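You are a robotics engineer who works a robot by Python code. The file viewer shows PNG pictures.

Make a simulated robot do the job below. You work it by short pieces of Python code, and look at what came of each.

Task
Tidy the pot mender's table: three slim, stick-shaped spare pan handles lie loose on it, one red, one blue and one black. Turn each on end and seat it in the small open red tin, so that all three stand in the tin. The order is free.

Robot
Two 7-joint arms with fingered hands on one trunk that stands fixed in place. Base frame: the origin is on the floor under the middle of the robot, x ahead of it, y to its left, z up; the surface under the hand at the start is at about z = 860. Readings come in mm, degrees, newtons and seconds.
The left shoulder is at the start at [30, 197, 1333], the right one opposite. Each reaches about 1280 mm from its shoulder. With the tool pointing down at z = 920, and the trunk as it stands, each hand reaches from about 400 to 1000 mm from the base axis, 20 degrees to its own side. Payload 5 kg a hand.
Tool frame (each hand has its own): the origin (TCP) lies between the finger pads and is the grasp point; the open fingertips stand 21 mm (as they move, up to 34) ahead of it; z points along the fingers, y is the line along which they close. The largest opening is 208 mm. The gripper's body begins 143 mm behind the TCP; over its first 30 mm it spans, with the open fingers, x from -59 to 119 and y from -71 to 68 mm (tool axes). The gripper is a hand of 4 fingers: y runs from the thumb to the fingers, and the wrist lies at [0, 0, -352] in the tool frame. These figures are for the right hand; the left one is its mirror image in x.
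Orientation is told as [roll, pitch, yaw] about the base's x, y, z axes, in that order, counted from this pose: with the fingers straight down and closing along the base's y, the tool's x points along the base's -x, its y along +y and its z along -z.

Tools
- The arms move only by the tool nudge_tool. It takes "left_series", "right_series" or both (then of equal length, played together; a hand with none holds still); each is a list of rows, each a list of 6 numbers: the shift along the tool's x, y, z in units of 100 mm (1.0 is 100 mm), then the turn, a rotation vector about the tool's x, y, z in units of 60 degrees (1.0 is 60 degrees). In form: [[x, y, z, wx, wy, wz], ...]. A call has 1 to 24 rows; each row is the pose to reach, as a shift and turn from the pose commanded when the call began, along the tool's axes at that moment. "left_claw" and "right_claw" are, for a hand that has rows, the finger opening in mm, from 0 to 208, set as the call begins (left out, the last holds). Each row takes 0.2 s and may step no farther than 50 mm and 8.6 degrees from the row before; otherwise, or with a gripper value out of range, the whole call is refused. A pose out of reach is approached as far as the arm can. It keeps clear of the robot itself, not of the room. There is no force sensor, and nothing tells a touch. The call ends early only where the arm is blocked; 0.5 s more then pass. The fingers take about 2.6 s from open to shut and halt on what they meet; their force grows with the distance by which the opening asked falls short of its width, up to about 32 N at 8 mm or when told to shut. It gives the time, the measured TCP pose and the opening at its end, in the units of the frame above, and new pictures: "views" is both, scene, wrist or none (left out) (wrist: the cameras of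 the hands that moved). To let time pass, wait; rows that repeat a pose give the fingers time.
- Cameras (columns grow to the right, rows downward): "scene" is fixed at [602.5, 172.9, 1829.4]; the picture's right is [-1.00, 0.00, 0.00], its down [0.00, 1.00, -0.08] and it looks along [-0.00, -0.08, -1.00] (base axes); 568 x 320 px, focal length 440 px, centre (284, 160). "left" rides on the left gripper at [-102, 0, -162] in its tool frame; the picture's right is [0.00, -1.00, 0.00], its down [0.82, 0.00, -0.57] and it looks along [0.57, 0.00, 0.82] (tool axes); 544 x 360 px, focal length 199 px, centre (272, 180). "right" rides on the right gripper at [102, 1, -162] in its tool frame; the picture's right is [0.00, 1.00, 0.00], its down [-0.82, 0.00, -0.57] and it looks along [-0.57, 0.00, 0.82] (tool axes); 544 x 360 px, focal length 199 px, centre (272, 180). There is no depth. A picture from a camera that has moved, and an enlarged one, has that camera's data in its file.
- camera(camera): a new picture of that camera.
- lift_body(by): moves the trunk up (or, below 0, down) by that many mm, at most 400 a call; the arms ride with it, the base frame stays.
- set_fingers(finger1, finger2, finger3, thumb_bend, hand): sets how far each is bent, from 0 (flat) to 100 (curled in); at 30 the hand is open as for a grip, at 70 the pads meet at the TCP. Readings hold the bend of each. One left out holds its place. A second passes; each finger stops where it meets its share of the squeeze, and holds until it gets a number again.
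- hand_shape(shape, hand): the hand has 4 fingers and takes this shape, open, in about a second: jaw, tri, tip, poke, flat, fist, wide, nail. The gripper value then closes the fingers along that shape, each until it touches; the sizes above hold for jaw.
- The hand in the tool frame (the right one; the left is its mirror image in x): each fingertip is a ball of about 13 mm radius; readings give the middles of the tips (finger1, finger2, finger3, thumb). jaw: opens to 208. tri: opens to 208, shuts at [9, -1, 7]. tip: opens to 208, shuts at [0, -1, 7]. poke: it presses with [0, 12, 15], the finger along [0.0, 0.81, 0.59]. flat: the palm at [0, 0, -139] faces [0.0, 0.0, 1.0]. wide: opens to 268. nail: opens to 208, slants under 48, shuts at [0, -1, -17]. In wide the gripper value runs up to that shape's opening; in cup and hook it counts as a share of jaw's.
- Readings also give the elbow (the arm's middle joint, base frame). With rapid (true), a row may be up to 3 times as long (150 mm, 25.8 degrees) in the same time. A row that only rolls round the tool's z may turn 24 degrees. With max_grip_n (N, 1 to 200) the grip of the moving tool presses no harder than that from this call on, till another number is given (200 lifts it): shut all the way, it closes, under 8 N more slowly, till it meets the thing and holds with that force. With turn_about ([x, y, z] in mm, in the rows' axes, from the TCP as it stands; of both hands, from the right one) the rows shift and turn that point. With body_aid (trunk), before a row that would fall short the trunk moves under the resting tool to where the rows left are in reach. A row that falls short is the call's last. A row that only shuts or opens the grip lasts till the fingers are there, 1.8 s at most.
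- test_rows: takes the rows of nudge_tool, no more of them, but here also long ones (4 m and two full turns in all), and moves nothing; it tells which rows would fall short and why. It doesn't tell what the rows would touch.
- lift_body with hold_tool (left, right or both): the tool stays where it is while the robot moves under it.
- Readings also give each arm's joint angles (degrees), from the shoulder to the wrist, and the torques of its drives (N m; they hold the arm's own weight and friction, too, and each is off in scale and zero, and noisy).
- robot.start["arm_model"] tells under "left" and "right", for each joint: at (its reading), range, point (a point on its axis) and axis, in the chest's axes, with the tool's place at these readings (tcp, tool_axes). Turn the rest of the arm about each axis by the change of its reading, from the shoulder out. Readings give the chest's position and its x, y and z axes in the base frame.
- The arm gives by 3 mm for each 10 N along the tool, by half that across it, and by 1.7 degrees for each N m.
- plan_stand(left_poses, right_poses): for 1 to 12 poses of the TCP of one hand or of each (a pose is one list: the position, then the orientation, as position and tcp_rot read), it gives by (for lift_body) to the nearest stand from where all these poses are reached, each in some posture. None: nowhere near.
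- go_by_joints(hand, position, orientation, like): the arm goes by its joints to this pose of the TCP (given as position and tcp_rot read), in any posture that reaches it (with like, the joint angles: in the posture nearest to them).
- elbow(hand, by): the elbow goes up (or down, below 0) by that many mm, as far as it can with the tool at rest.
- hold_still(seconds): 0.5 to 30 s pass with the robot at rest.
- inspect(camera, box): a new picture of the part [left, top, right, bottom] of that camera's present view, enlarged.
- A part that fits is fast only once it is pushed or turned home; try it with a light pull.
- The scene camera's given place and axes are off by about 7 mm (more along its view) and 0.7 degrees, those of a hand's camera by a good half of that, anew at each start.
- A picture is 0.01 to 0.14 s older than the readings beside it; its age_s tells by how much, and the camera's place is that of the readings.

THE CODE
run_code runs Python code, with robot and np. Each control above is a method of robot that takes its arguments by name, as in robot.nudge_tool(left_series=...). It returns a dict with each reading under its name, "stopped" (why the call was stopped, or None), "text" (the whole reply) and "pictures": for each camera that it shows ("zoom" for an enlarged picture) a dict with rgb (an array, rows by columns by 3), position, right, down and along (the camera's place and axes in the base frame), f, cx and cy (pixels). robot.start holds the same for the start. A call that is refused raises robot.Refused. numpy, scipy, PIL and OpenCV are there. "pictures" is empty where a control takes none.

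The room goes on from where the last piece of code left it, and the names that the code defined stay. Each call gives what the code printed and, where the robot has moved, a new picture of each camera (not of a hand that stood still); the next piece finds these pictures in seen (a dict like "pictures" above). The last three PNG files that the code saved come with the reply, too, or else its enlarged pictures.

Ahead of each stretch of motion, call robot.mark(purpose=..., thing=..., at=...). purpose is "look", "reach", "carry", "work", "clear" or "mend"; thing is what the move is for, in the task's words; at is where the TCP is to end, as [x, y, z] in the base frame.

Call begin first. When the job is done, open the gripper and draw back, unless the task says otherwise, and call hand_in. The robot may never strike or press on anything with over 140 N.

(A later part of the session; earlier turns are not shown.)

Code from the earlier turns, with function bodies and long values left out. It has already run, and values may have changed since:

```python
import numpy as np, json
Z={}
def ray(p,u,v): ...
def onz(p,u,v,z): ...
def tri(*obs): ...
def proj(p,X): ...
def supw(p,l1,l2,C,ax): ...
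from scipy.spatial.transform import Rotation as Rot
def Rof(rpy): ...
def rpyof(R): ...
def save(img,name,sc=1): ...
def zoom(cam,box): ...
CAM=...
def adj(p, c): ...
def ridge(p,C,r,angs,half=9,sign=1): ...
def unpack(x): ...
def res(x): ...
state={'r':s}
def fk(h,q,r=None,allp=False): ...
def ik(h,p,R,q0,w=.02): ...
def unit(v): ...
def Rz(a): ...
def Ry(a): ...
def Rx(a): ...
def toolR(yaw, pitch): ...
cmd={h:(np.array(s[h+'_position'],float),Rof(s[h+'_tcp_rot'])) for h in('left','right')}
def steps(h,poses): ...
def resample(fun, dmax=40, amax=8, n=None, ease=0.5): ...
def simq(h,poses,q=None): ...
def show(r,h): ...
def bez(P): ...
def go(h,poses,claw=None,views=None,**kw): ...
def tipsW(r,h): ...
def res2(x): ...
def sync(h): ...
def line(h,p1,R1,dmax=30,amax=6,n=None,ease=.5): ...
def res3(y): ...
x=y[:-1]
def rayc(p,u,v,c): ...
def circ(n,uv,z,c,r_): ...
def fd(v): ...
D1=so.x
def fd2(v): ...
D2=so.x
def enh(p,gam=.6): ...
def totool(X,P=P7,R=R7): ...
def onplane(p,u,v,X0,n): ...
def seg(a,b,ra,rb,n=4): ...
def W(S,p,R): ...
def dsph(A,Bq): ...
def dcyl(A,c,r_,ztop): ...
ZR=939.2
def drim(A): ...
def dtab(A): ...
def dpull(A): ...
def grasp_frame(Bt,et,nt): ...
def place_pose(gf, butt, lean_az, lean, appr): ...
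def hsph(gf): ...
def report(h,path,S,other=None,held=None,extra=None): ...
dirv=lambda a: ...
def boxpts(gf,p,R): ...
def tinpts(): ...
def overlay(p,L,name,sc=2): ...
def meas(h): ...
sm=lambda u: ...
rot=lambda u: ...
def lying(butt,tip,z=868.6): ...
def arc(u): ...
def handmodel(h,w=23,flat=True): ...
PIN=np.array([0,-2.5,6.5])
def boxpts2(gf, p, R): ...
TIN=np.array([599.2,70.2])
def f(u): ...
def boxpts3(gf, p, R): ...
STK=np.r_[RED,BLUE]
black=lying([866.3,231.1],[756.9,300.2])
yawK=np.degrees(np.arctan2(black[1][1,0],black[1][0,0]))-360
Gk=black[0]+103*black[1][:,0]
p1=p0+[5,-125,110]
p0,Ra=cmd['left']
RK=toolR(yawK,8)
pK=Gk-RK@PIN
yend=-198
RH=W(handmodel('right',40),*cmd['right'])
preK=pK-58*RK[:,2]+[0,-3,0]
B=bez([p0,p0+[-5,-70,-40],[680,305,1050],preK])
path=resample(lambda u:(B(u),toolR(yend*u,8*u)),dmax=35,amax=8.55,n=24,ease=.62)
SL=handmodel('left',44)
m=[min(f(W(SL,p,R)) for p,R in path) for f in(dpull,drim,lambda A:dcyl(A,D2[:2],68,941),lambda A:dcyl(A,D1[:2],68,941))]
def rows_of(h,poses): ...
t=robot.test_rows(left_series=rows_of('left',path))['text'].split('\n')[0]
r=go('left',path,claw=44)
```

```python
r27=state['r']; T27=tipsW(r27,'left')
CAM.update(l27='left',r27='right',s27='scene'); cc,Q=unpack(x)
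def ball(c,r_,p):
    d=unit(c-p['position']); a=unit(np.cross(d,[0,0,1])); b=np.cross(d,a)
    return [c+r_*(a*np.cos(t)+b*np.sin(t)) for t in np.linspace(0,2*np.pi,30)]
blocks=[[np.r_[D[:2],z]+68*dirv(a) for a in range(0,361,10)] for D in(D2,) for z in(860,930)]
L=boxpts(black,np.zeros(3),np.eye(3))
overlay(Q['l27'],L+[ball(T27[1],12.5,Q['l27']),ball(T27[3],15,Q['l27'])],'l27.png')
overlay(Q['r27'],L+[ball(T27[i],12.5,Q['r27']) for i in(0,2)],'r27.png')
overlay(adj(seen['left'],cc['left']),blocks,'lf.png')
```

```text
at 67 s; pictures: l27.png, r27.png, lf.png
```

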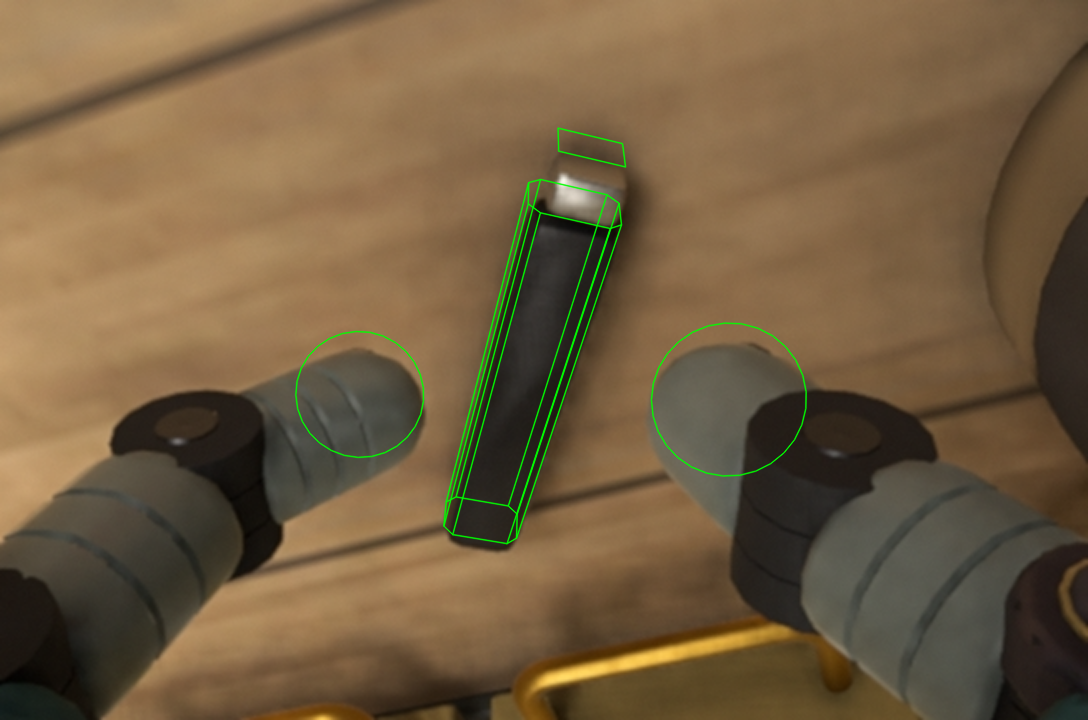

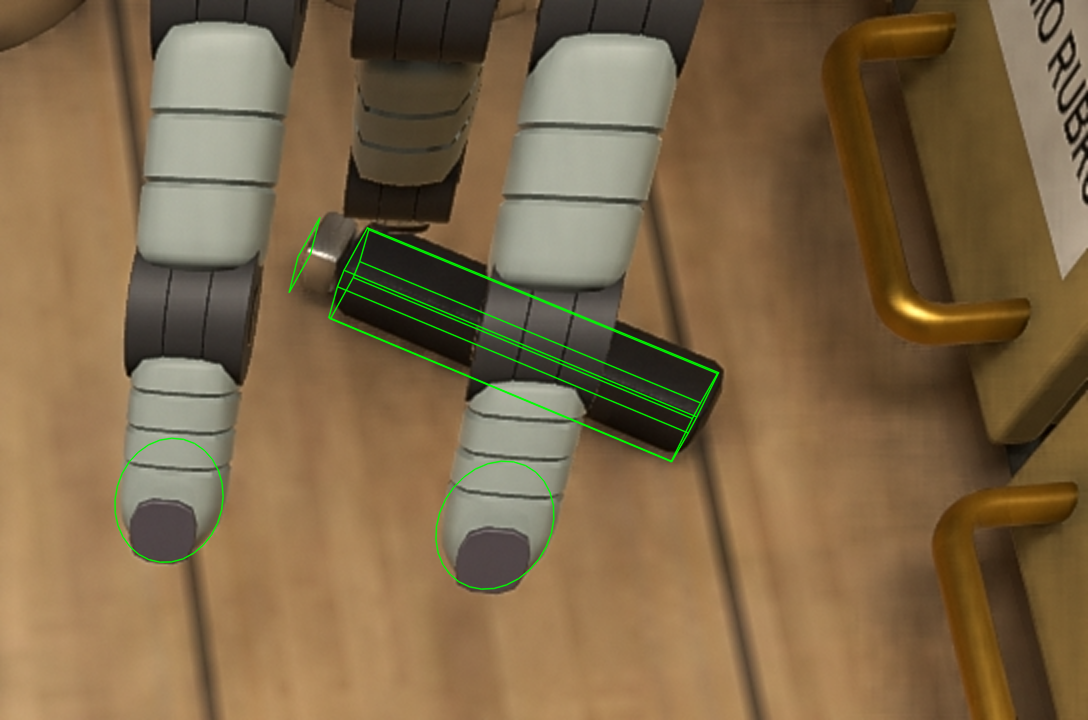

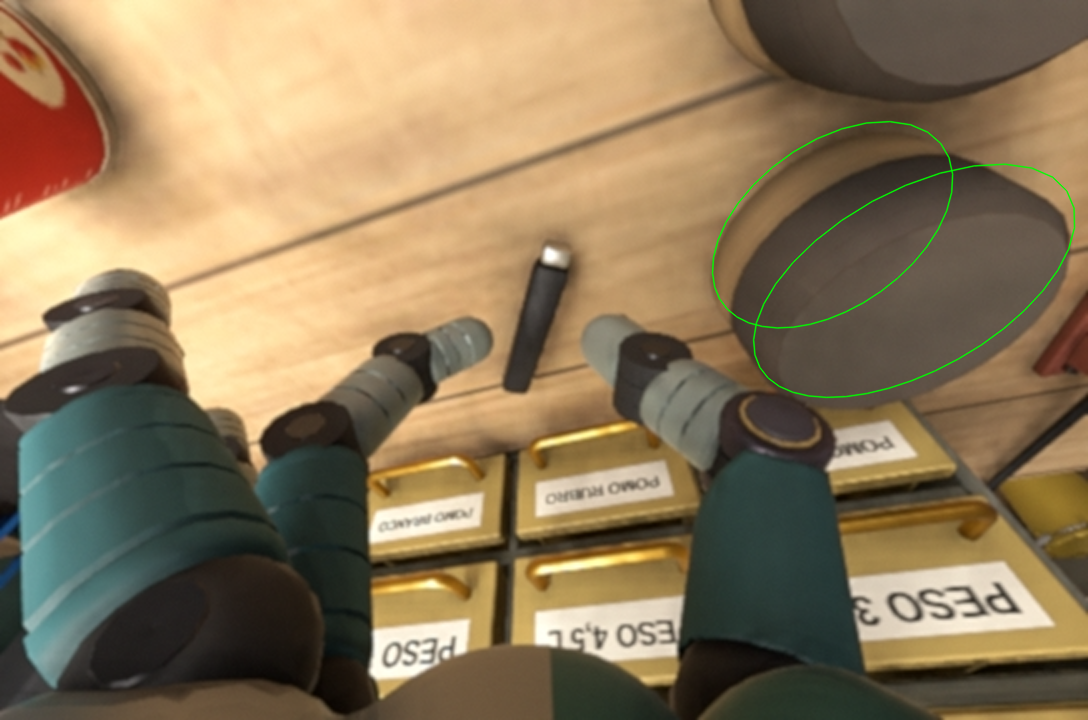

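```python
sync('left'); p0,Ra=cmd['left']
black=lying([867,232],[757.6,301.1])
Gk=black[0]+102.5*black[1][:,0]
RK=toolR(yawK,8); RK=RK@Rx(0)
ax=dirv(yawK+180)
for sg in(1,-1):
    Rt=Rot.from_rotvec(sg*ax*np.radians(.5)).as_matrix()@RK
    if Rt[2,1]>0: RK2=Rt
RK=RK2
TH=np.array([0,-37,5.]); pK=Gk-RK@np.array([0,-1.5,6.5]); pK[2]+=879.3-(pK+RK@TH)[2]
rv=Rot.from_matrix(Ra.T@RK).as_rotvec()
path=[(p0+(pK-p0)*np.array([w,w,u]),Ra@Rot.from_rotvec(rv*w).as_matrix()) for u,w in((.1,.25),(.33,.62),(.6,.92),(.83,1),(.95,1),(1,1))]
report('left',path,SL,None,None,STK)
robot.mark(purpose='reach',thing='black pan handle',at=[float(v) for v in pK.round()])
r=go('left',path); print(tipsW(r,'left'))
Z['l28']=zoom('left',[200,100,340,230])
Z['r28']=zoom('right',[290,0,410,90])
```

```text
0 [772. 284. 938.] tin 48 tab 56 blk 39 pull 79 sticks 63
1 [775. 285. 925.] tin 49 tab 43 blk 30 pull 71 sticks 66
2 [778. 286. 908.] tin 53 tab 27 blk 22 pull 66 sticks 72
3 [779. 286. 895.] tin 54 tab 13 blk 13 pull 67 sticks 73
4 [779. 286. 888.] tin 54 tab 6 blk 10 pull 68 sticks 73
5 [779. 286. 885.] tin 54 tab 3 blk 9 pull 68 sticks 73
t 68.4 stopped None
  left position [780.3, 286.4, 885.0]
  left tcp_rot [0.5, 8.0, 147.6]
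  left width 45.3
  left bend [0.0, 62.0, 0.0, 61.0]
  left fingertips [[-36.9, 163.9, -19.7], [0.3, 35.6, 8.4], [36.8, 163.7, -20.0], [-0.2, -37.0, 5.0]]
  left joint angles [29.4, 55.3, 27.2, 88.2, -56.5, 43.3, -94.7]
  left joint torques [-13.87, -59.53, 13.7, -5.92, 0.4, -0.6, -0.1]
  left elbow [400.7, 456.2, 1495.0]
  err [1.5  0.4  0.43] [ 0.   -0.   -0.19] chest [6.1, 0.0, 1331.1]
[array([659.24, 169.32, 900.79]), array([762.39, 255.52, 877.03]), array([720.93, 130.41, 911.34]), array([800.56, 317.31, 879.7 ])]
at 68 s; pictures: scene, left, 169_zoom.png, 170_zoom.png
```

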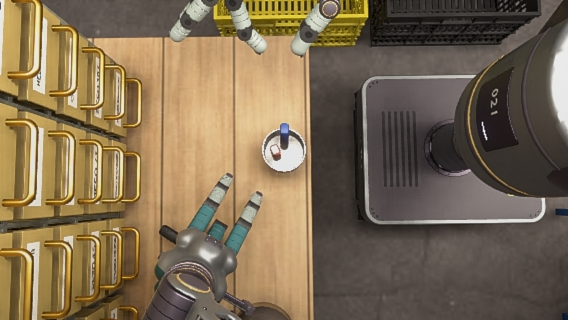

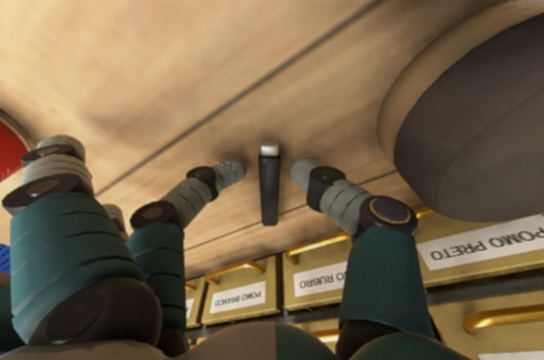

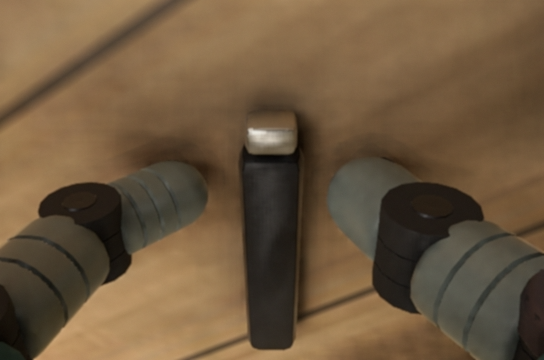

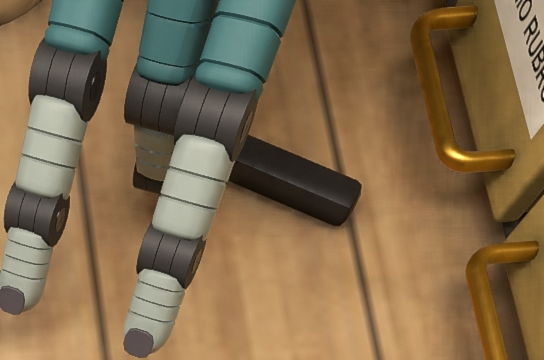

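```python
p0,Ra=cmd['left']
r=go('left',[(p0+[0,0,-1.2],Ra)]*8,claw=0,max_grip_n=20); print(tipsW(r,'left'))
r29=r; Z['l29']=zoom('left',[200,100,340,240])
if 18<r['left_width']<23:
    robot.mark(purpose='carry',thing='black pan handle',at=[567,102,966])
    p0,Ra=cmd['left']
    r=go('left',[(p0+[-.05*d,-.05*d,d],Ra) for d in (6,14,24,36)]); print(tipsW(r,'left'))
    Z['l30']=zoom('left',[200,100,340,240])
    Z['r30']=zoom('right',[290,0,410,90])
    Z['s30']=zoom('scene',[140,200,220,270])
```

```text
t 70.5 stopped None
  left position [779.9, 287.0, 882.9]
  left tcp_rot [0.3, 8.1, 147.6]
  left width 21.1
  left bend [11.0, 67.0, 11.0, 65.0]
  left fingertips [[-37.8, 147.5, -6.8], [0.4, 20.1, 8.3], [36.8, 147.1, -6.7], [-0.7, -25.9, 5.2]]
  left joint angles [29.3, 55.3, 27.0, 88.3, -56.8, 43.1, -94.5]
  left joint torques [-13.54, -56.78, 14.29, -5.47, 0.88, -0.35, -0.16]
  left elbow [399.3, 455.4, 1499.9]
  err [ 1.1   1.   -0.47] [ 0.12 -0.19 -0.16] chest [6.0, 0.0, 1331.1]
[array([668.39, 183.12, 885.07]), array([770.42, 269.16, 874.84]), array([730.97, 143.87, 895.48]), array([793.81, 308.81, 877.52])]
t 71.7 stopped None
  left position [776.0, 285.4, 919.7]
  left tcp_rot [0.4, 8.0, 147.7]
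  left width 20.3
  left bend [26.0, 67.0, 26.0, 65.0]
  left fingertips [[-36.6, 123.9, 5.0], [0.1, 21.1, 7.6], [37.3, 124.1, 6.1], [-0.7, -25.9, 5.2]]
  left joint angles [30.0, 52.5, 29.3, 89.7, -55.8, 45.4, -94.7]
  left joint torques [-13.24, -58.36, 14.74, -6.33, 0.62, -0.56, -0.12]
  left elbow [389.0, 455.8, 1516.8]
  err [-1.    1.2   0.33] [ 0.09 -0.06 -0.08] chest [5.9, -0.1, 1331.5]
[array([679.63, 199.7 , 910.51]), array([765.66, 266.91, 912.33]), array([741.5 , 160.34, 919.71]), array([789.87, 307.23, 914.27])]
at 72 s; pictures: scene, left, 175_zoom.png, 176_zoom.png, 177_zoom.png
```

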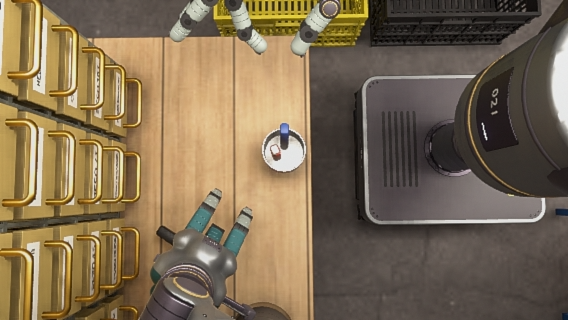

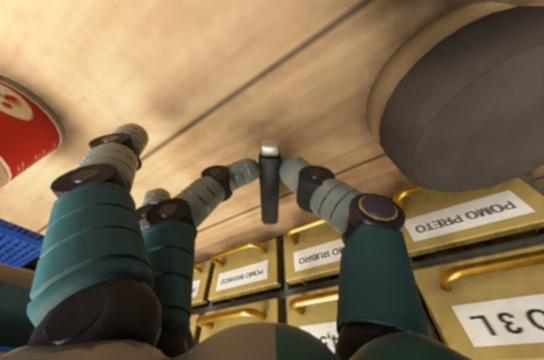

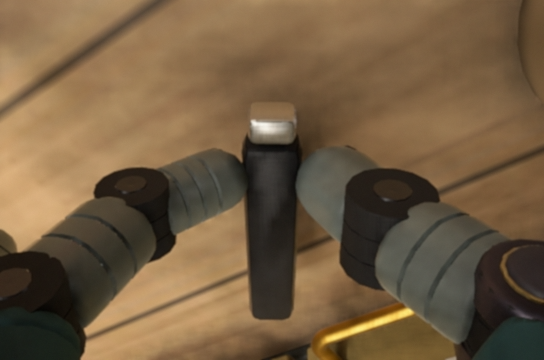

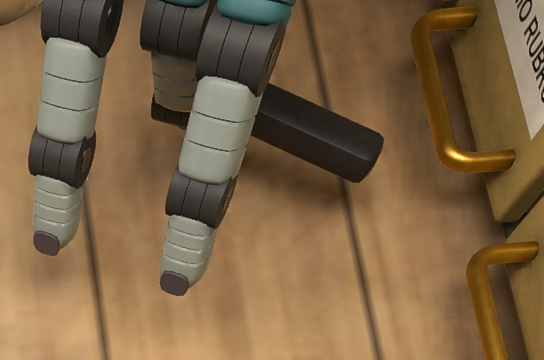

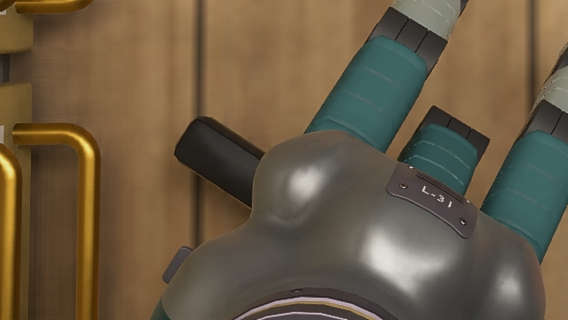

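```python
CAM.update(l29='left',l30='left',r30='right',s30='scene',r28='right'); cc,Q=unpack(x)
save(np.hstack([enh(Z['l29'])[:,180:370],enh(Z['l30'])[:,180:370]]),'cmp.png',2.5)
P29,R29=np.array(r29['left_position']),Rof(r29['left_tcp_rot']); P30,R30=meas('left')
print('butt on table',totool([867,232,869.3],P29,R29),R29.T@black[1][:,0])
X,er=tri((Q['r30'],368,150),(Q['s30'],190,139)); print('lifted butt top',X,er,totool(X,P30,R30))
X,er=tri((Q['r28'],347,195),(Q['black'],170,96)); print('table butt top',X,er,totool(X,P29,R29))
```

```text
butt on table [100.07  -0.38  27.98] [-0.99  0.   -0.14]
lifted butt top [858.2 231.5 909.4] [1.4, 1.4] [95.89  1.47 23.89]
table butt top [861.4 231.6 879.1] [1.6, 1.6] [96.98  3.01 17.66]
at 72 s; pictures: cmp.png
```

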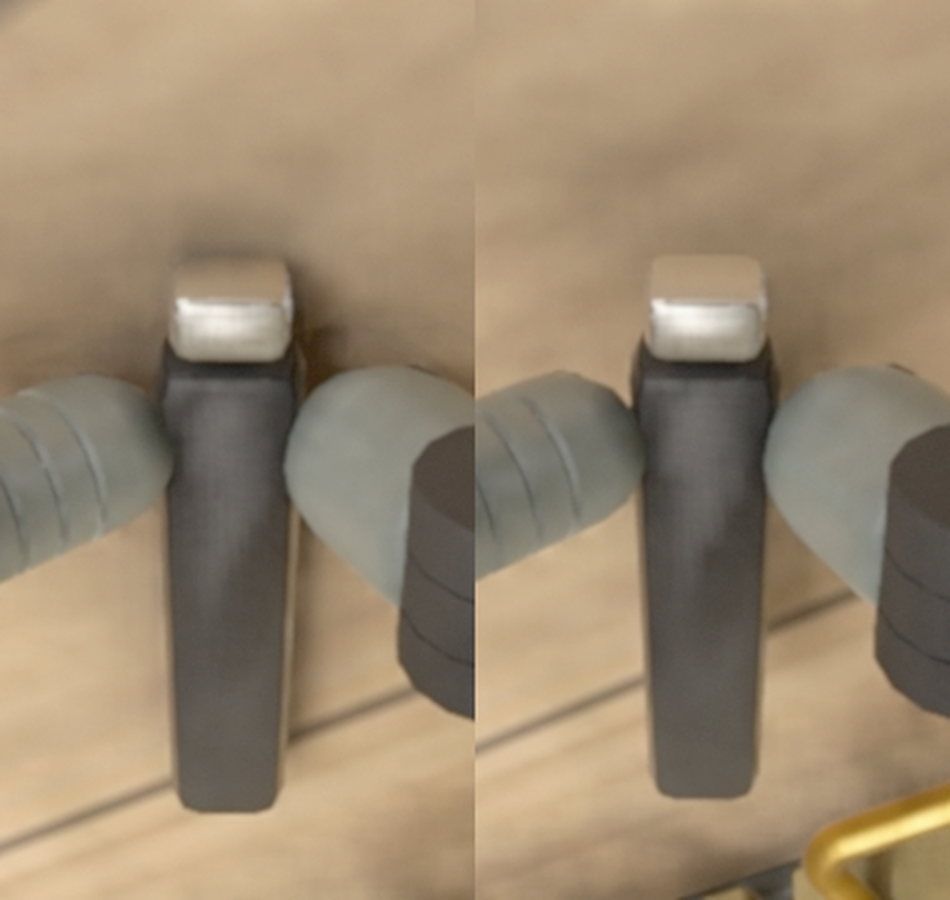

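```python
gfK=grasp_frame([99.3,0,32],[-.984,-.01,-.18],[-.18,0,.984])
azK=140; appr=-44
sync('left'); p0,Ra=cmd['left']
pab,Rab=place_pose(gfK,np.r_[TIN,ZR+14]+24*dirv(azK),appr+180,7,appr)
pf,Rf=place_pose(gfK,np.r_[TIN,866]+18*dirv(azK),appr+180,8,appr)
rv=Rot.from_matrix(Ra.T@Rab).as_rotvec(); print(np.degrees(rv),pab,pf)
B=bez([p0,p0+[-20,-10,110],pab+[25,95,25],pab])
path=resample(lambda u:(B(u),Ra@Rot.from_rotvec(rv*u**1.2).as_matrix()),dmax=35,amax=8.3)
print(len(path),steps('left',path))
SL23=handmodel('left',23,False)
report('left',path+[(pf,Rf)],SL23,RH,hsph(gfK),STK); q=simq('left',path+[(pf,Rf)])
print(robot.test_rows(left_series=rows_of('left',path+[(pf,Rf)]))['text'])
```

```text
[-108.67  -13.12 -132.92] [ 562.75  104.51 1054.2 ] [566.08 101.88 966.53]
22 (np.float64(22.099597437700876), np.float64(8.205340445227728))
0 [773. 284. 934.] tin 87 tab 52 blk 38 pull 67 hand 282 sticks 105 | held tin 218 tab 45 sticks 235
1 [764. 280. 954.] tin 81 tab 69 blk 48 pull 71 hand 267 sticks 95 | held tin 206 tab 63 sticks 224
2 [755. 275. 970.] tin 86 tab 83 blk 57 pull 79 hand 251 sticks 88 | held tin 195 tab 77 sticks 212
3 [744. 269. 984.] tin 98 tab 94 blk 67 pull 88 hand 238 sticks 88 | held tin 183 tab 88 sticks 199
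4 [732. 263. 997.] tin 115 tab 105 blk 76 pull 99 hand 226 sticks 94 | held tin 172 tab 96 sticks 185
5 [ 719.  256. 1008.] tin 132 tab 114 blk 81 pull 106 hand 217 sticks 104 | held tin 162 tab 103 sticks 172
6 [ 706.  249. 1017.] tin 150 tab 122 blk 79 pull 114 hand 213 sticks 117 | held tin 153 tab 108 sticks 160
7 [ 693.  241. 1026.] tin 150 tab 129 blk 80 pull 125 hand 211 sticks 130 | held tin 145 tab 111 sticks 148
8 [ 680.  232. 1033.] tin 146 tab 136 blk 84 pull 131 hand 212 sticks 140 | held tin 139 tab 113 sticks 137
9 [ 667.  224. 1040.] tin 136 tab 142 blk 92 pull 134 hand 215 sticks 133 | held tin 134 tab 114 sticks 128
10 [ 654.  215. 1045.] tin 125 tab 147 blk 105 pull 138 hand 219 sticks 125 | held tin 128 tab 114 sticks 119
11 [ 641.  205. 1050.] tin 117 tab 148 blk 112 pull 142 hand 222 sticks 116 | held tin 120 tab 113 sticks 112
12 [ 629.  196. 1054.] tin 109 tab 149 blk 106 pull 148 hand 227 sticks 105 | held tin 110 tab 112 sticks 103
13 [ 618.  186. 1056.] tin 104 tab 151 blk 106 pull 154 hand 232 sticks 95 | held tin 97 tab 110 sticks 93
14 [ 608.  175. 1059.] tin 100 tab 153 blk 113 pull 162 hand 234 sticks 87 | held tin 82 tab 108 sticks 82
15 [ 598.  165. 1060.] tin 98 tab 158 blk 124 pull 172 hand 219 sticks 81 | held tin 65 tab 105 sticks 70
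16 [ 589.  154. 1061.] tin 97 tab 156 blk 128 pull 183 hand 205 sticks 77 | held tin 48 tab 103 sticks 57
17 [ 581.  143. 1060.] tin 97 tab 157 blk 130 pull 196 hand 191 sticks 74 | held tin 33 tab 100 sticks 42
18 [ 574.  132. 1059.] tin 98 tab 159 blk 140 pull 210 hand 177 sticks 72 | held tin 20 tab 97 sticks 30
19 [ 569.  121. 1058.] tin 98 tab 155 blk 156 pull 225 hand 164 sticks 69 | held tin 14 tab 94 sticks 19
20 [ 564.  110. 1056.] tin 99 tab 147 blk 174 pull 233 hand 151 sticks 63 | held tin 15 tab 91 sticks 13
21 [ 563.  105. 1054.] tin 98 tab 140 blk 179 pull 238 hand 145 sticks 60 | held tin 17 tab 90 sticks 14
22 [566. 102. 967.] tin 11 tab 52 blk 165 pull 235 hand 180 sticks 19 | held tin 3 tab 3 sticks 8
3 [744. 269. 984.] [ 37.  53.  38.  82. -35.  59. -93.] 0.0 elbow [ 367.  495. 1500.]
7 [ 693.  241. 1026.] [ 48.  53.  43.  84. -16.  63. -82.] 0.0 elbow [ 323.  546. 1482.]
11 [ 641.  205. 1050.] [ 61.  54.  47.  97.   2.  55. -73.] 0.0 elbow [ 253.  602. 1459.]
15 [ 598.  165. 1060.] [ 77.  59.  52. 115.  20.  39. -70.] 0.0 elbow [ 162.  652. 1403.]
19 [ 569.  121. 1058.] [ 94.  78.  58. 132.  34.  14. -73.] 0.0 elbow [  35.  667. 1241.]
22 [566. 102. 967.] [101.  96.  52. 129.  31.   9. -78.] 0.0 elbow [ -23.  612. 1099.]
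every row is in reach
left fingertips at the last pose, as now bent (base frame): [[660.0, 186.0, 1002.0], [588.0, 111.0, 967.0], [657.0, 187.0, 928.0], [554.0, 80.0, 967.0]]
at 72 s; pictures: scene
```

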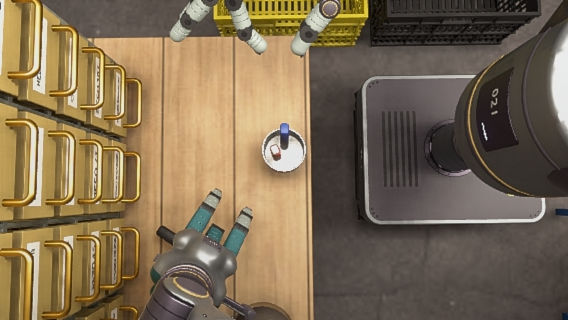

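```python
print([ (p-352*R[:,2]).round() for p,R in path[::3]])
r=go('left',path)
Z['l31']=zoom('left',[190,100,350,280])
Z['r31']=zoom('right',[215,10,325,150])
Z['s31']=zoom('scene',[244,115,334,195])
CAM.update(l31='left',r31='right',s31='scene'); cc,Q=unpack(x)
L=boxpts(gfK,*meas('left'))+tinpts()
for n in('l31','r31','s31'): overlay(Q[n],L,n+'.png')
```

```text
[array([ 742.,  324., 1282.]), array([ 757.,  392., 1314.]), array([ 733.,  455., 1302.]), array([ 673.,  498., 1260.]), array([ 586.,  511., 1204.]), array([ 484.,  487., 1146.]), array([ 383.,  425., 1099.]), array([ 310.,  349., 1075.])]
t 76.6 stopped None
  left position [565.5, 105.8, 1056.3]
  left tcp_rot [-9.7, -86.6, -34.2]
  left width 20.2
  left bend [25.0, 67.0, 25.0, 66.0]
  left fingertips [[-37.2, 124.7, 6.3], [-0.8, 20.5, 7.4], [36.9, 124.7, 7.1], [-0.7, -25.9, 5.2]]
  left joint angles [101.9, 92.4, 60.7, 138.7, 41.8, 0.1, -80.7]
  left joint torques [-3.85, -24.94, 15.23, 13.04, 0.14, 3.71, -0.28]
  left elbow [-29.8, 627.6, 1131.3]
  err [2.75 1.29 2.1 ] [-0.01 -0.01  0.19] chest [4.3, 0.1, 1330.0]
at 77 s; pictures: scene, left, l31.png, r31.png, s31.png
```

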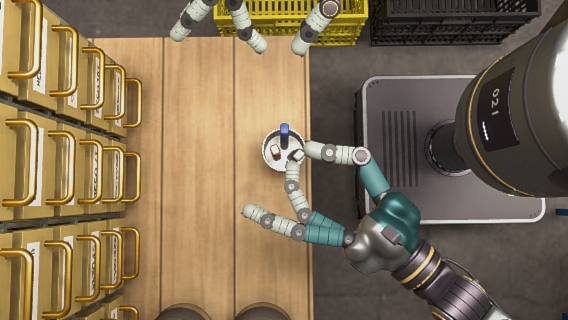

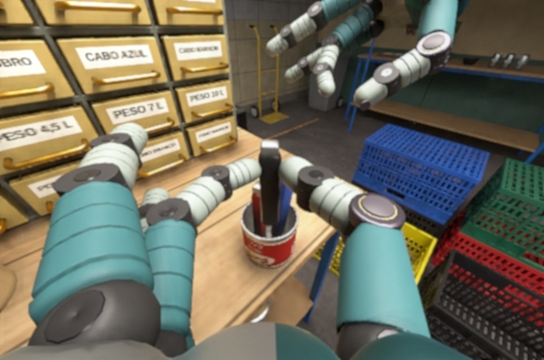

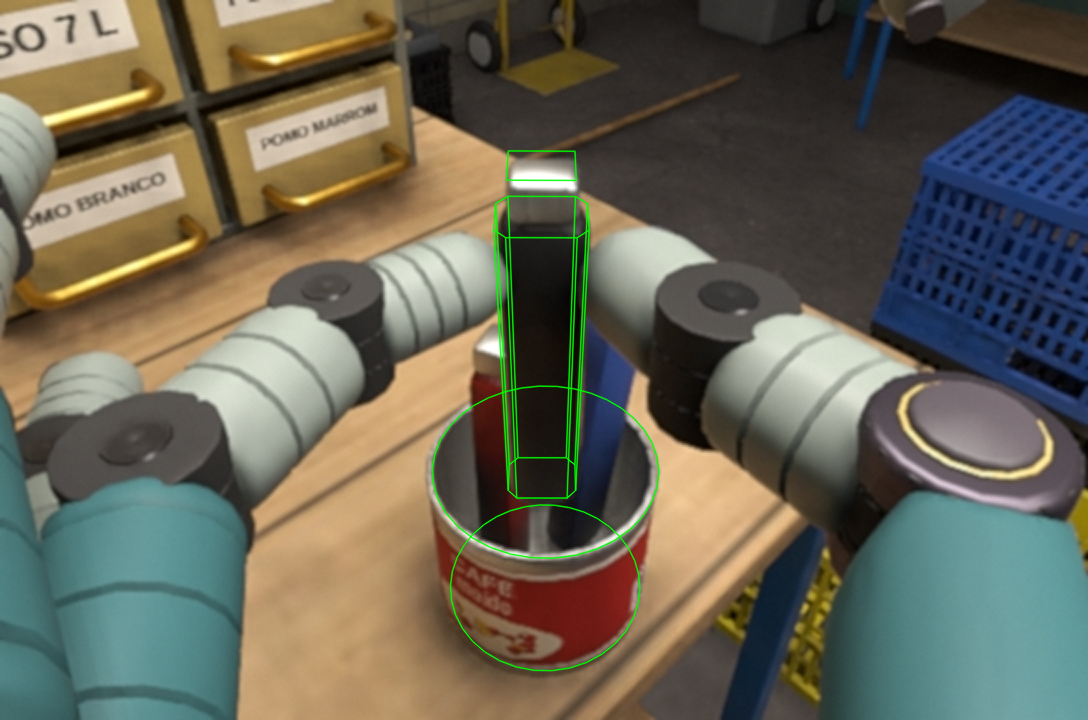

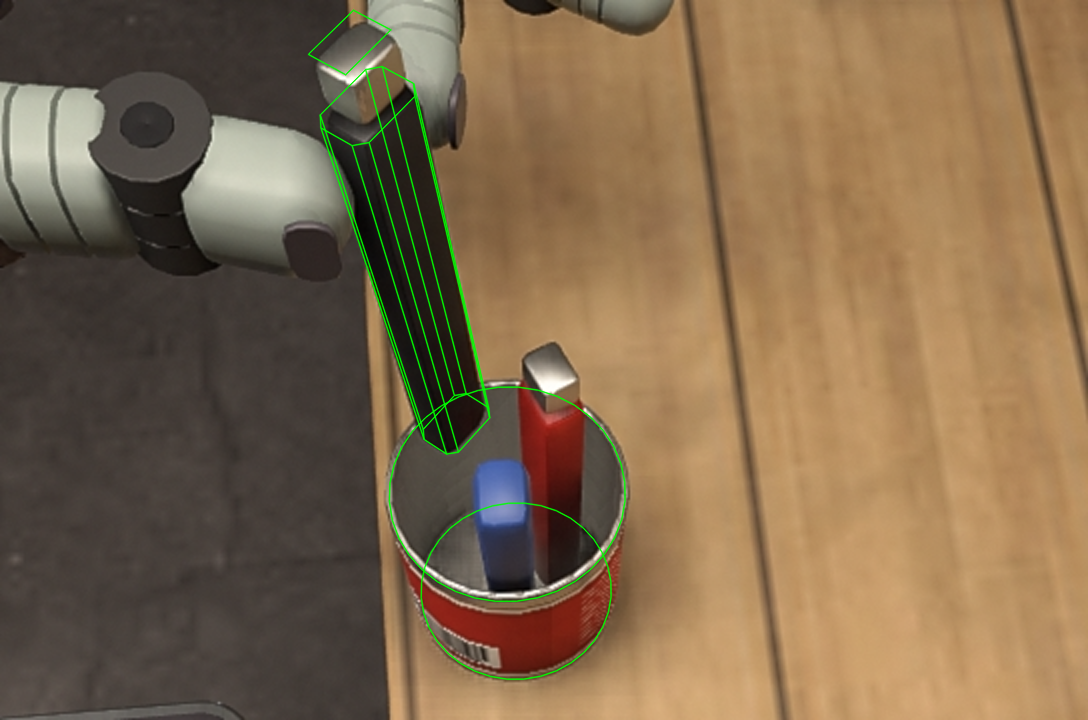

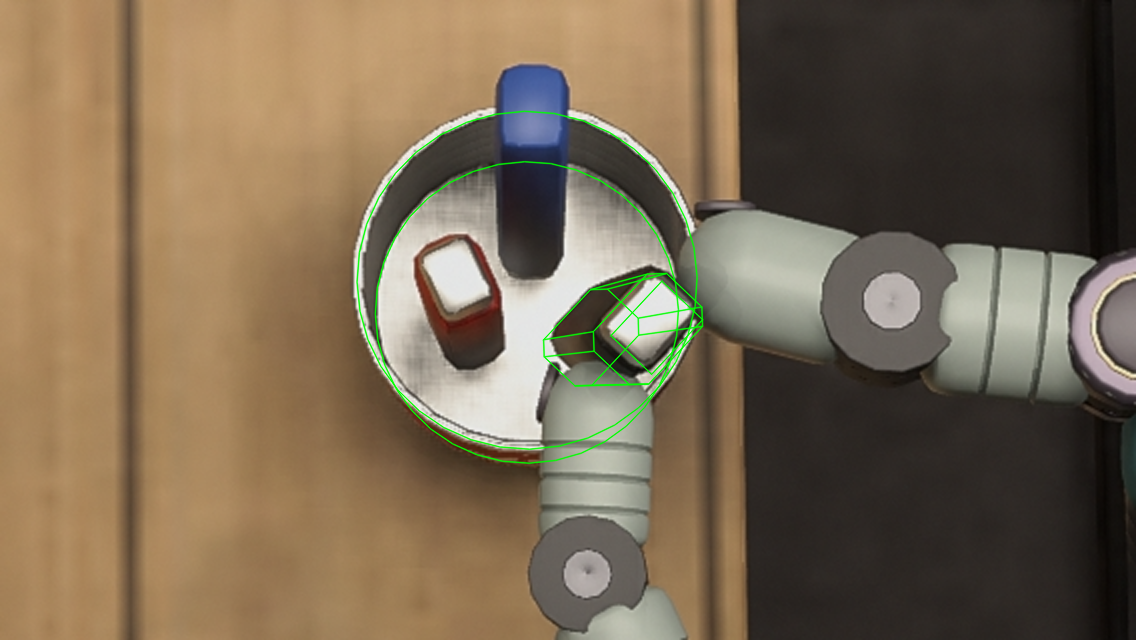

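```python
p0,Ra=cmd['left']
pq,Rq=place_pose(gfK,np.r_[TIN,876]+19.5*dirv(azK+2),appr+180,8,appr)
pq=pq-np.array([1.4,.6,1.])
rv=Rot.from_matrix(Ra.T@Rq).as_rotvec()
path=[(p0+(pq-p0)*u,Ra@Rot.from_rotvec(rv*u).as_matrix()) for u in (.08,.27,.5,.72,.88,.97,1)]
print(robot.test_rows(left_series=rows_of('left',path))['text'].split('\n')[0])
r=go('left',path); P,R=meas('left'); ft=P+R@gfK[0]; print('foot',ft,np.hypot(*(ft[:2]-TIN)),R@gfK[1][:,0])
Z['l32']=zoom('left',[190,100,350,280])
Z['r32']=zoom('right',[225,55,305,150])
Z['s32']=zoom('scene',[244,115,334,195])
CAM.update(l32='left',r32='right',s32='scene'); cc,Q=unpack(x)
L=boxpts(gfK,*meas('left'))+tinpts()
for n in('l32','r32','s32'): overlay(Q[n],L,n+'.png')
```

```text
every row is in reach
t 78.3 stopped None
  left position [565.5, 102.1, 977.6]
  left tcp_rot [-18.2, -87.2, -26.1]
  left width 20.2
  left bend [25.0, 67.0, 25.0, 66.0]
  left fingertips [[-37.2, 124.7, 6.3], [-0.8, 20.5, 7.4], [36.9, 124.7, 7.1], [-0.7, -25.9, 5.2]]
  left joint angles [100.2, 94.7, 52.3, 130.8, 40.5, 8.3, -85.9]
  left joint torques [-3.73, -25.04, 14.76, 14.55, 0.21, 3.77, -0.34]
  left elbow [-23.3, 619.2, 1109.5]
  err [2.4  0.39 2.07] [-0.02  0.42 -0.2 ] chest [3.2, 0.8, 1330.7]
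foot [584.01  81.9  876.93] 19.17129645334068 [-0.09  0.1   0.99]
at 78 s; pictures: scene, left, l32.png, r32.png, s32.png
```

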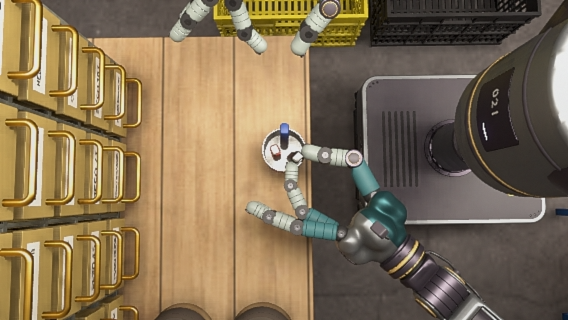

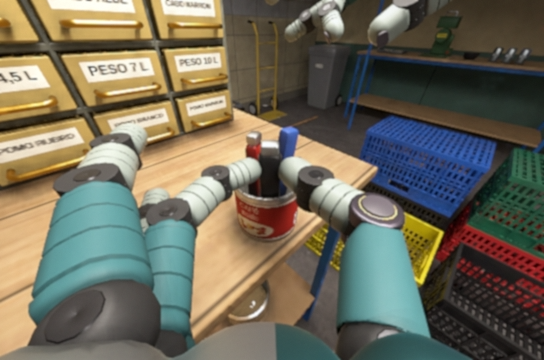

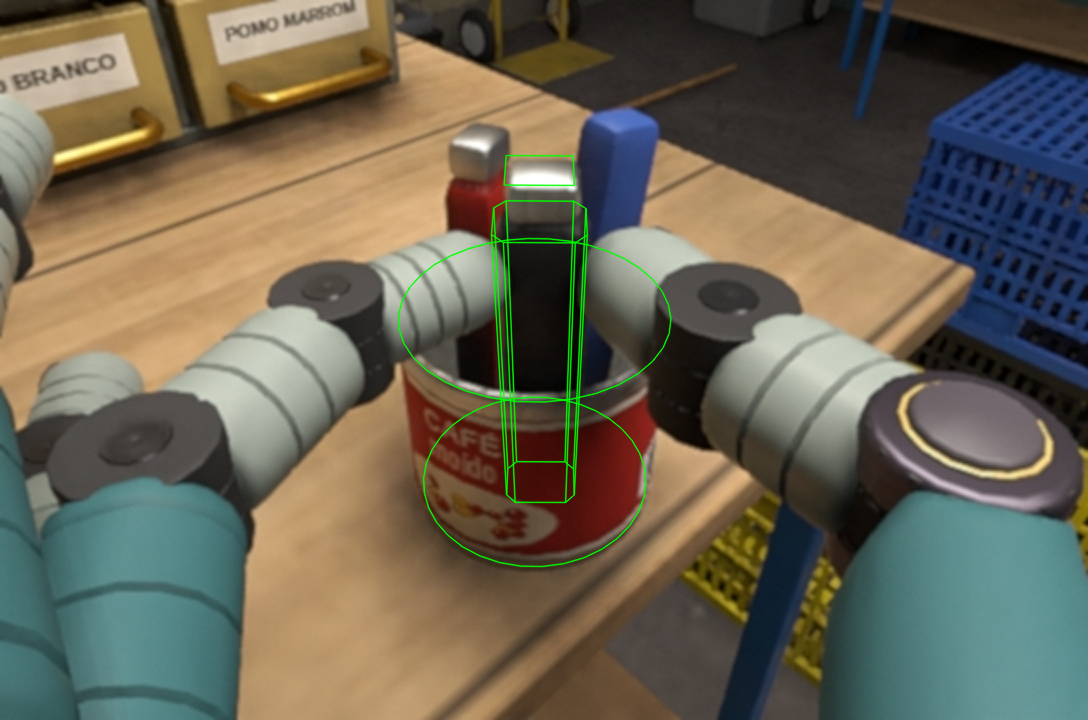

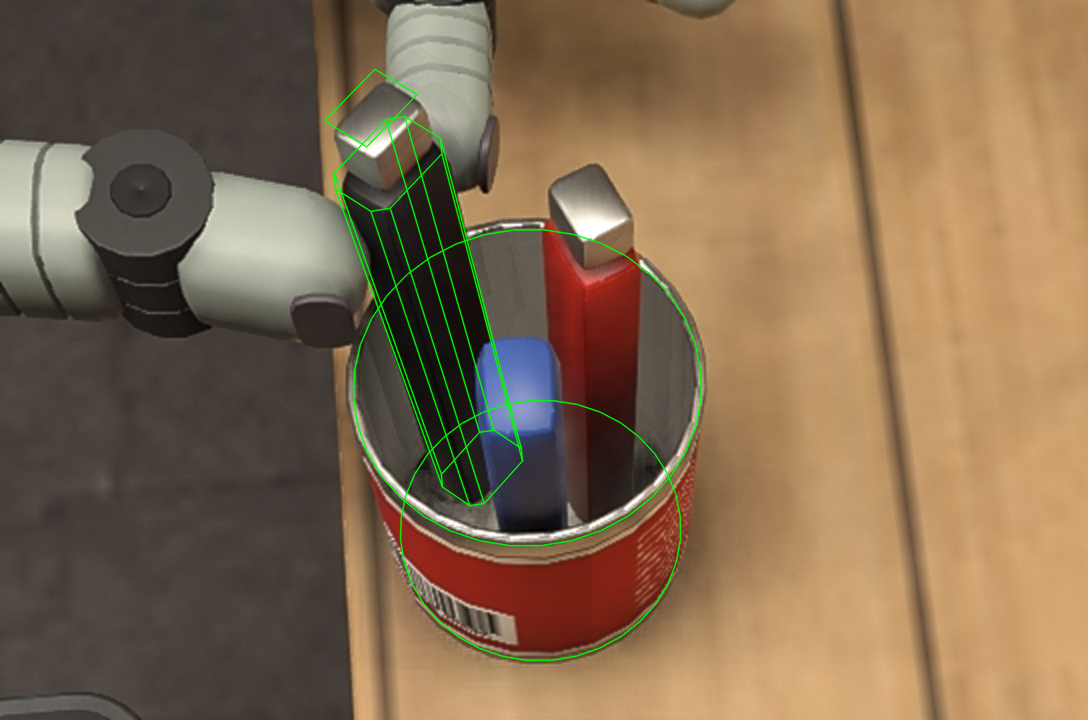

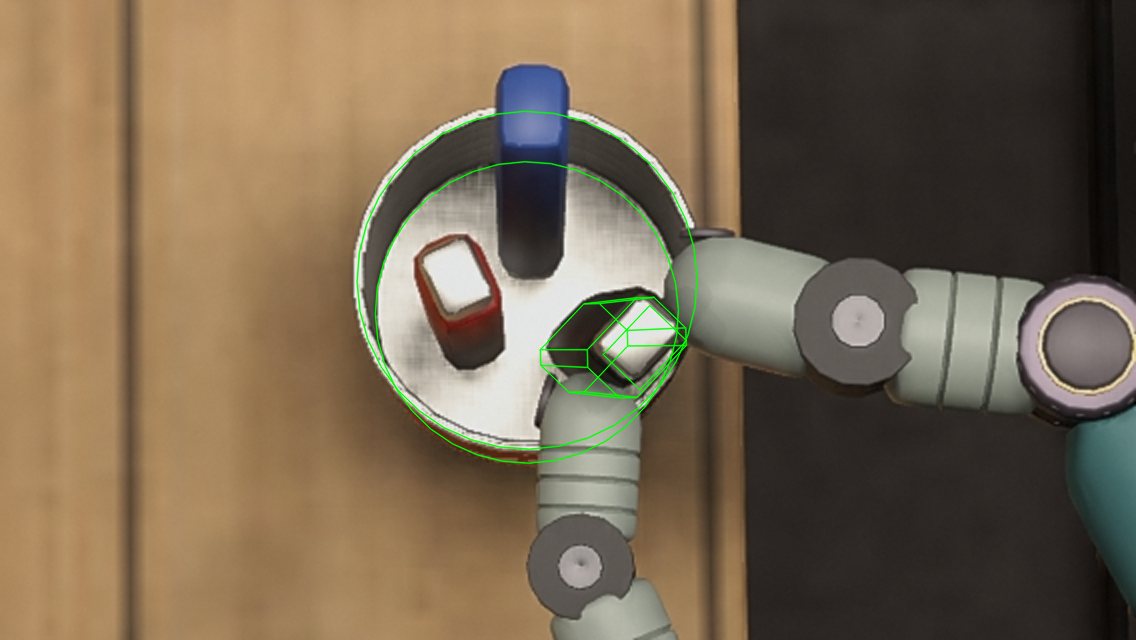

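```python
kt=tri((Q['r32'],382/2,115/2),(Q['s32'],637/2,338/2)); rt=tri((Q['r32'],590/2,203/2),(Q['s32'],455/2,273/2)); print(kt,rt)
print(tri((Q['r32'],382/2,115/2),(Q['s32'],637/2,338/2),(Q['l32'],541/2,172/2)),tri((Q['r32'],590/2,203/2),(Q['s32'],455/2,273/2),(Q['l32'],478/2,136/2)))
print('model top',P+R@(gfK[0]+130*gfK[1][:,0]))
```

```text
(array([ 573.9,   92.5, 1006.9]), [0.3, 0.3]) (array([616.2,  75.3, 997.2]), [0.2, 0.2])
(array([ 573.6,   92.8, 1005.5]), [0.9, 0.5, 0.6]) (array([616.3,  76. , 995.3]), [0.7, 0.9, 0.6])
model top [ 572.     94.55 1005.76]
at 78 s; pictures: none, as the robot has not moved
```

```python
sync('left'); p0,Ra=cmd['left']
pf,Rf=place_pose(gfK,np.r_[TIN,ft[2]-10.3]+18.3*dirv(azK+2),appr+180,8.6,appr)
rv=Rot.from_matrix(Ra.T@Rf).as_rotvec(); print(pf-p0,np.degrees(rv))
path=[(p0+(pf-p0)*u,Ra@Rot.from_rotvec(rv*u).as_matrix()) for u in (.4,.75,.93,1)]
r=go('left',path); P,R=meas('left'); ft2=P+R@gfK[0]; print('foot',ft2,np.hypot(*(ft2[:2]-TIN)),R@gfK[1][:,0])
Z['r33']=zoom('right',[225,55,305,150])
Z['s33']=zoom('scene',[244,115,334,195])
if ft2[2]<867.6 and r['left_width']>18:
    robot.mark(purpose='clear',thing='black pan handle',at=[float(v) for v in pf.round()])
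    r=go('left',[cmd['left']],claw=46)
    Z['r34']=zoom('right',[225,55,305,150])
    Z['s34']=zoom('scene',[244,115,334,195])
```

```text
[ -0.81   0.2  -10.73] [-0.21 -0.9   0.3 ]
t 79.3 stopped None
  left position [564.2, 102.3, 967.0]
  left tcp_rot [-19.5, -88.3, -24.6]
  left width 20.2
  left bend [25.0, 67.0, 25.0, 66.0]
  left fingertips [[-37.2, 124.7, 6.3], [-0.8, 20.5, 7.4], [36.9, 124.7, 7.1], [-0.7, -25.9, 5.2]]
  left joint angles [100.0, 95.2, 50.8, 129.1, 39.4, 10.9, -86.3]
  left joint torques [-3.75, -25.5, 13.04, 12.67, 0.19, 3.12, -0.38]
  left elbow [-18.6, 616.8, 1102.9]
  err [-0.49 -0.    0.13] [-0.11 -0.12 -0.  ] chest [3.1, 0.8, 1330.7]
foot [584.49  81.26 866.85] 18.40599666764457 [-0.11  0.11  0.99]
t 81.0 stopped None
  left position [564.1, 102.6, 966.5]
  left tcp_rot [-11.5, -88.7, -32.6]
  left width 45.6
  left bend [0.0, 61.0, 1.0, 61.0]
  left fingertips [[-36.1, 162.0, -18.1], [0.3, 35.9, 8.1], [37.5, 160.0, -16.6], [-0.8, -38.4, 5.6]]
  left joint angles [100.1, 95.3, 50.6, 128.9, 39.1, 11.5, -86.5]
  left joint torques [-4.05, -25.39, 13.58, 14.37, 0.17, 3.66, -0.37]
  left elbow [-21.1, 615.5, 1104.7]
  err [-0.59  0.3  -0.37] [-0.12 -0.57 -0.01] chest [3.1, 0.8, 1330.7]
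at 81 s; pictures: scene, left, 194_zoom.png, 196_zoom.png, 197_zoom.png
```

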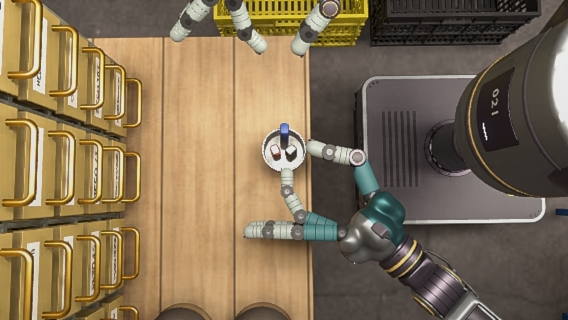

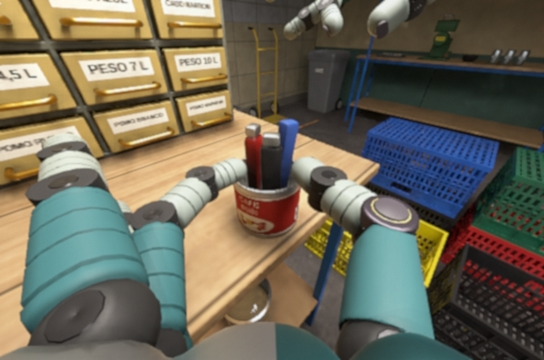

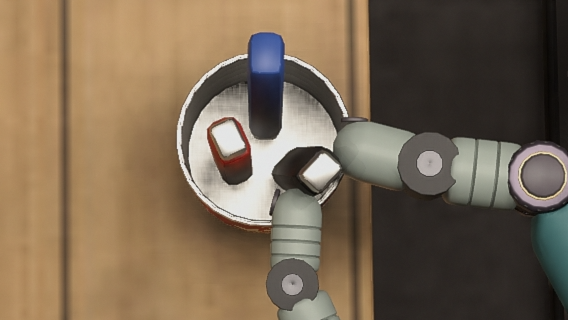

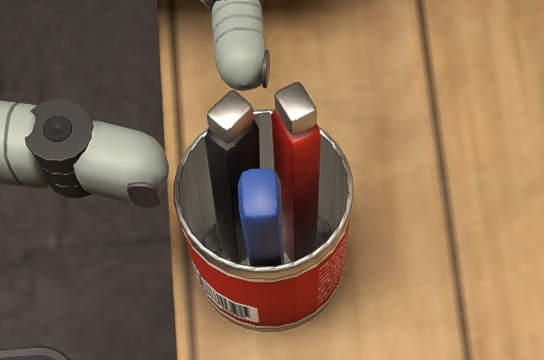

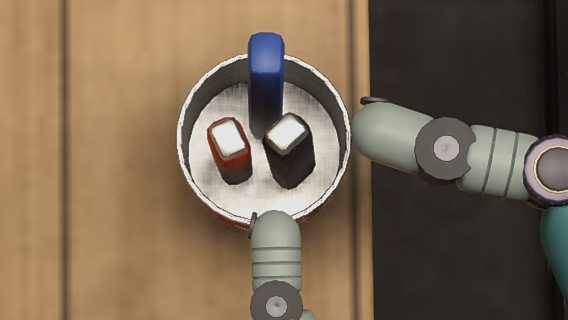

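```python
r=robot.hold_still(seconds=1.5); state['r']=r
Z['r35']=zoom('right',[225,55,305,150])
Z['s35']=zoom('scene',[244,115,334,195])
Z['l35']=zoom('left',[215,105,325,245])
```

```text
at 84 s; pictures: scene, 200_zoom.png, 201_zoom.png, 202_zoom.png
```

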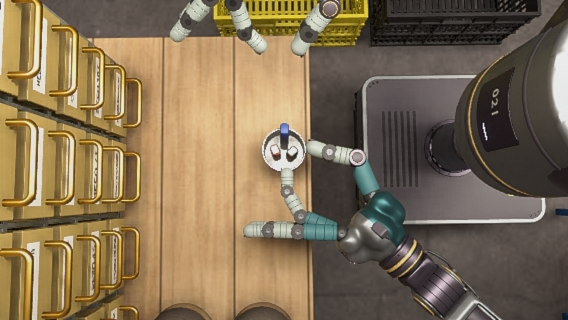

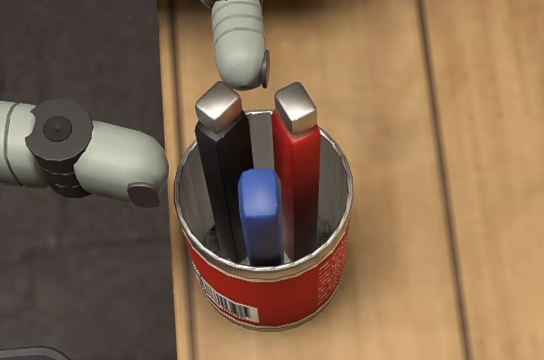

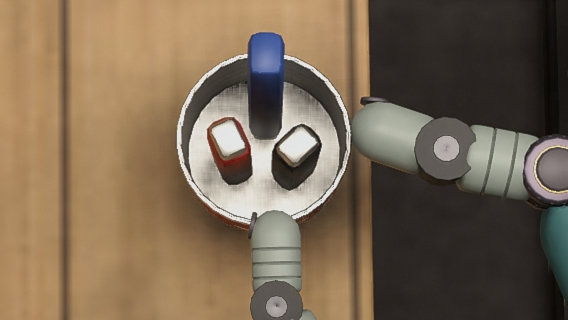

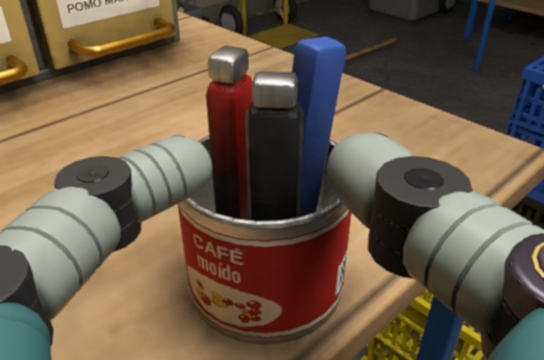

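```python
sync('left'); p0,Ra=cmd['left']
p1=p0+[-55,110,115]
B=bez([p0,p0+[-30,32,25],p1])
path=resample(lambda u:(B(u),Ra),dmax=32,ease=.4)
BLK=np.array(seg((585,82,872),(585,82,987),13,13,10))
report('left',path[:3],handmodel('left',46),None,None,np.r_[STK,BLK])
t=robot.test_rows(left_series=rows_of('left',path))['text'].split('\n')[0]; print(t); assert 'every row' in t
robot.mark(purpose='clear',thing='black pan handle',at=[float(v) for v in p1.round()])
r=go('left',path,claw=90)
Z['r36']=zoom('right',[225,55,305,150])
Z['s36']=zoom('scene',[244,115,334,195])
r=robot.hold_still(seconds=2); state['r']=r
Z['r37']=zoom('right',[225,55,305,150])
Z['s37']=zoom('scene',[244,115,334,195])
CAM.update(r37='right',s37='scene'); cc,Q=unpack(x)
save(np.hstack([Z['s35']['rgb'][:,150:390],Z['s36']['rgb'][:,150:390],Z['s37']['rgb'][:,150:390]]),'fin.png',1.6)
save(Z['r37']['rgb'],'finr.png',1.5)
```

```text
0 [558. 110. 973.] tin 22 tab 58 blk 134 pull 234 sticks 18
1 [545. 129. 991.] tin 48 tab 75 blk 116 pull 249 sticks 37
2 [ 535.  148. 1010.] tin 74 tab 95 blk 101 pull 258 sticks 56
every row is in reach
t 85.8 stopped None
  left position [510.8, 213.6, 1078.2]
  left tcp_rot [-12.5, -88.1, -31.6]
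  left width 88.6
  left bend [1.0, 53.0, 1.0, 53.0]
  left fingertips [[-36.9, 161.1, -16.2], [-0.4, 56.4, 8.2], [37.5, 160.0, -16.6], [-0.4, -59.1, 5.9]]
  left joint angles [107.9, 71.3, 56.7, 137.1, 42.8, 24.2, -75.3]
  left joint torques [-3.44, -32.07, 14.94, 9.2, 0.52, 3.38, -0.43]
  left elbow [-79.4, 665.1, 1303.7]
  err [ 1.3  1.1 -3.6] [ 0.23  0.44 -0.1 ] chest [2.6, 0.9, 1331.7]
at 88 s; pictures: scene, left, fin.png, finr.png
```

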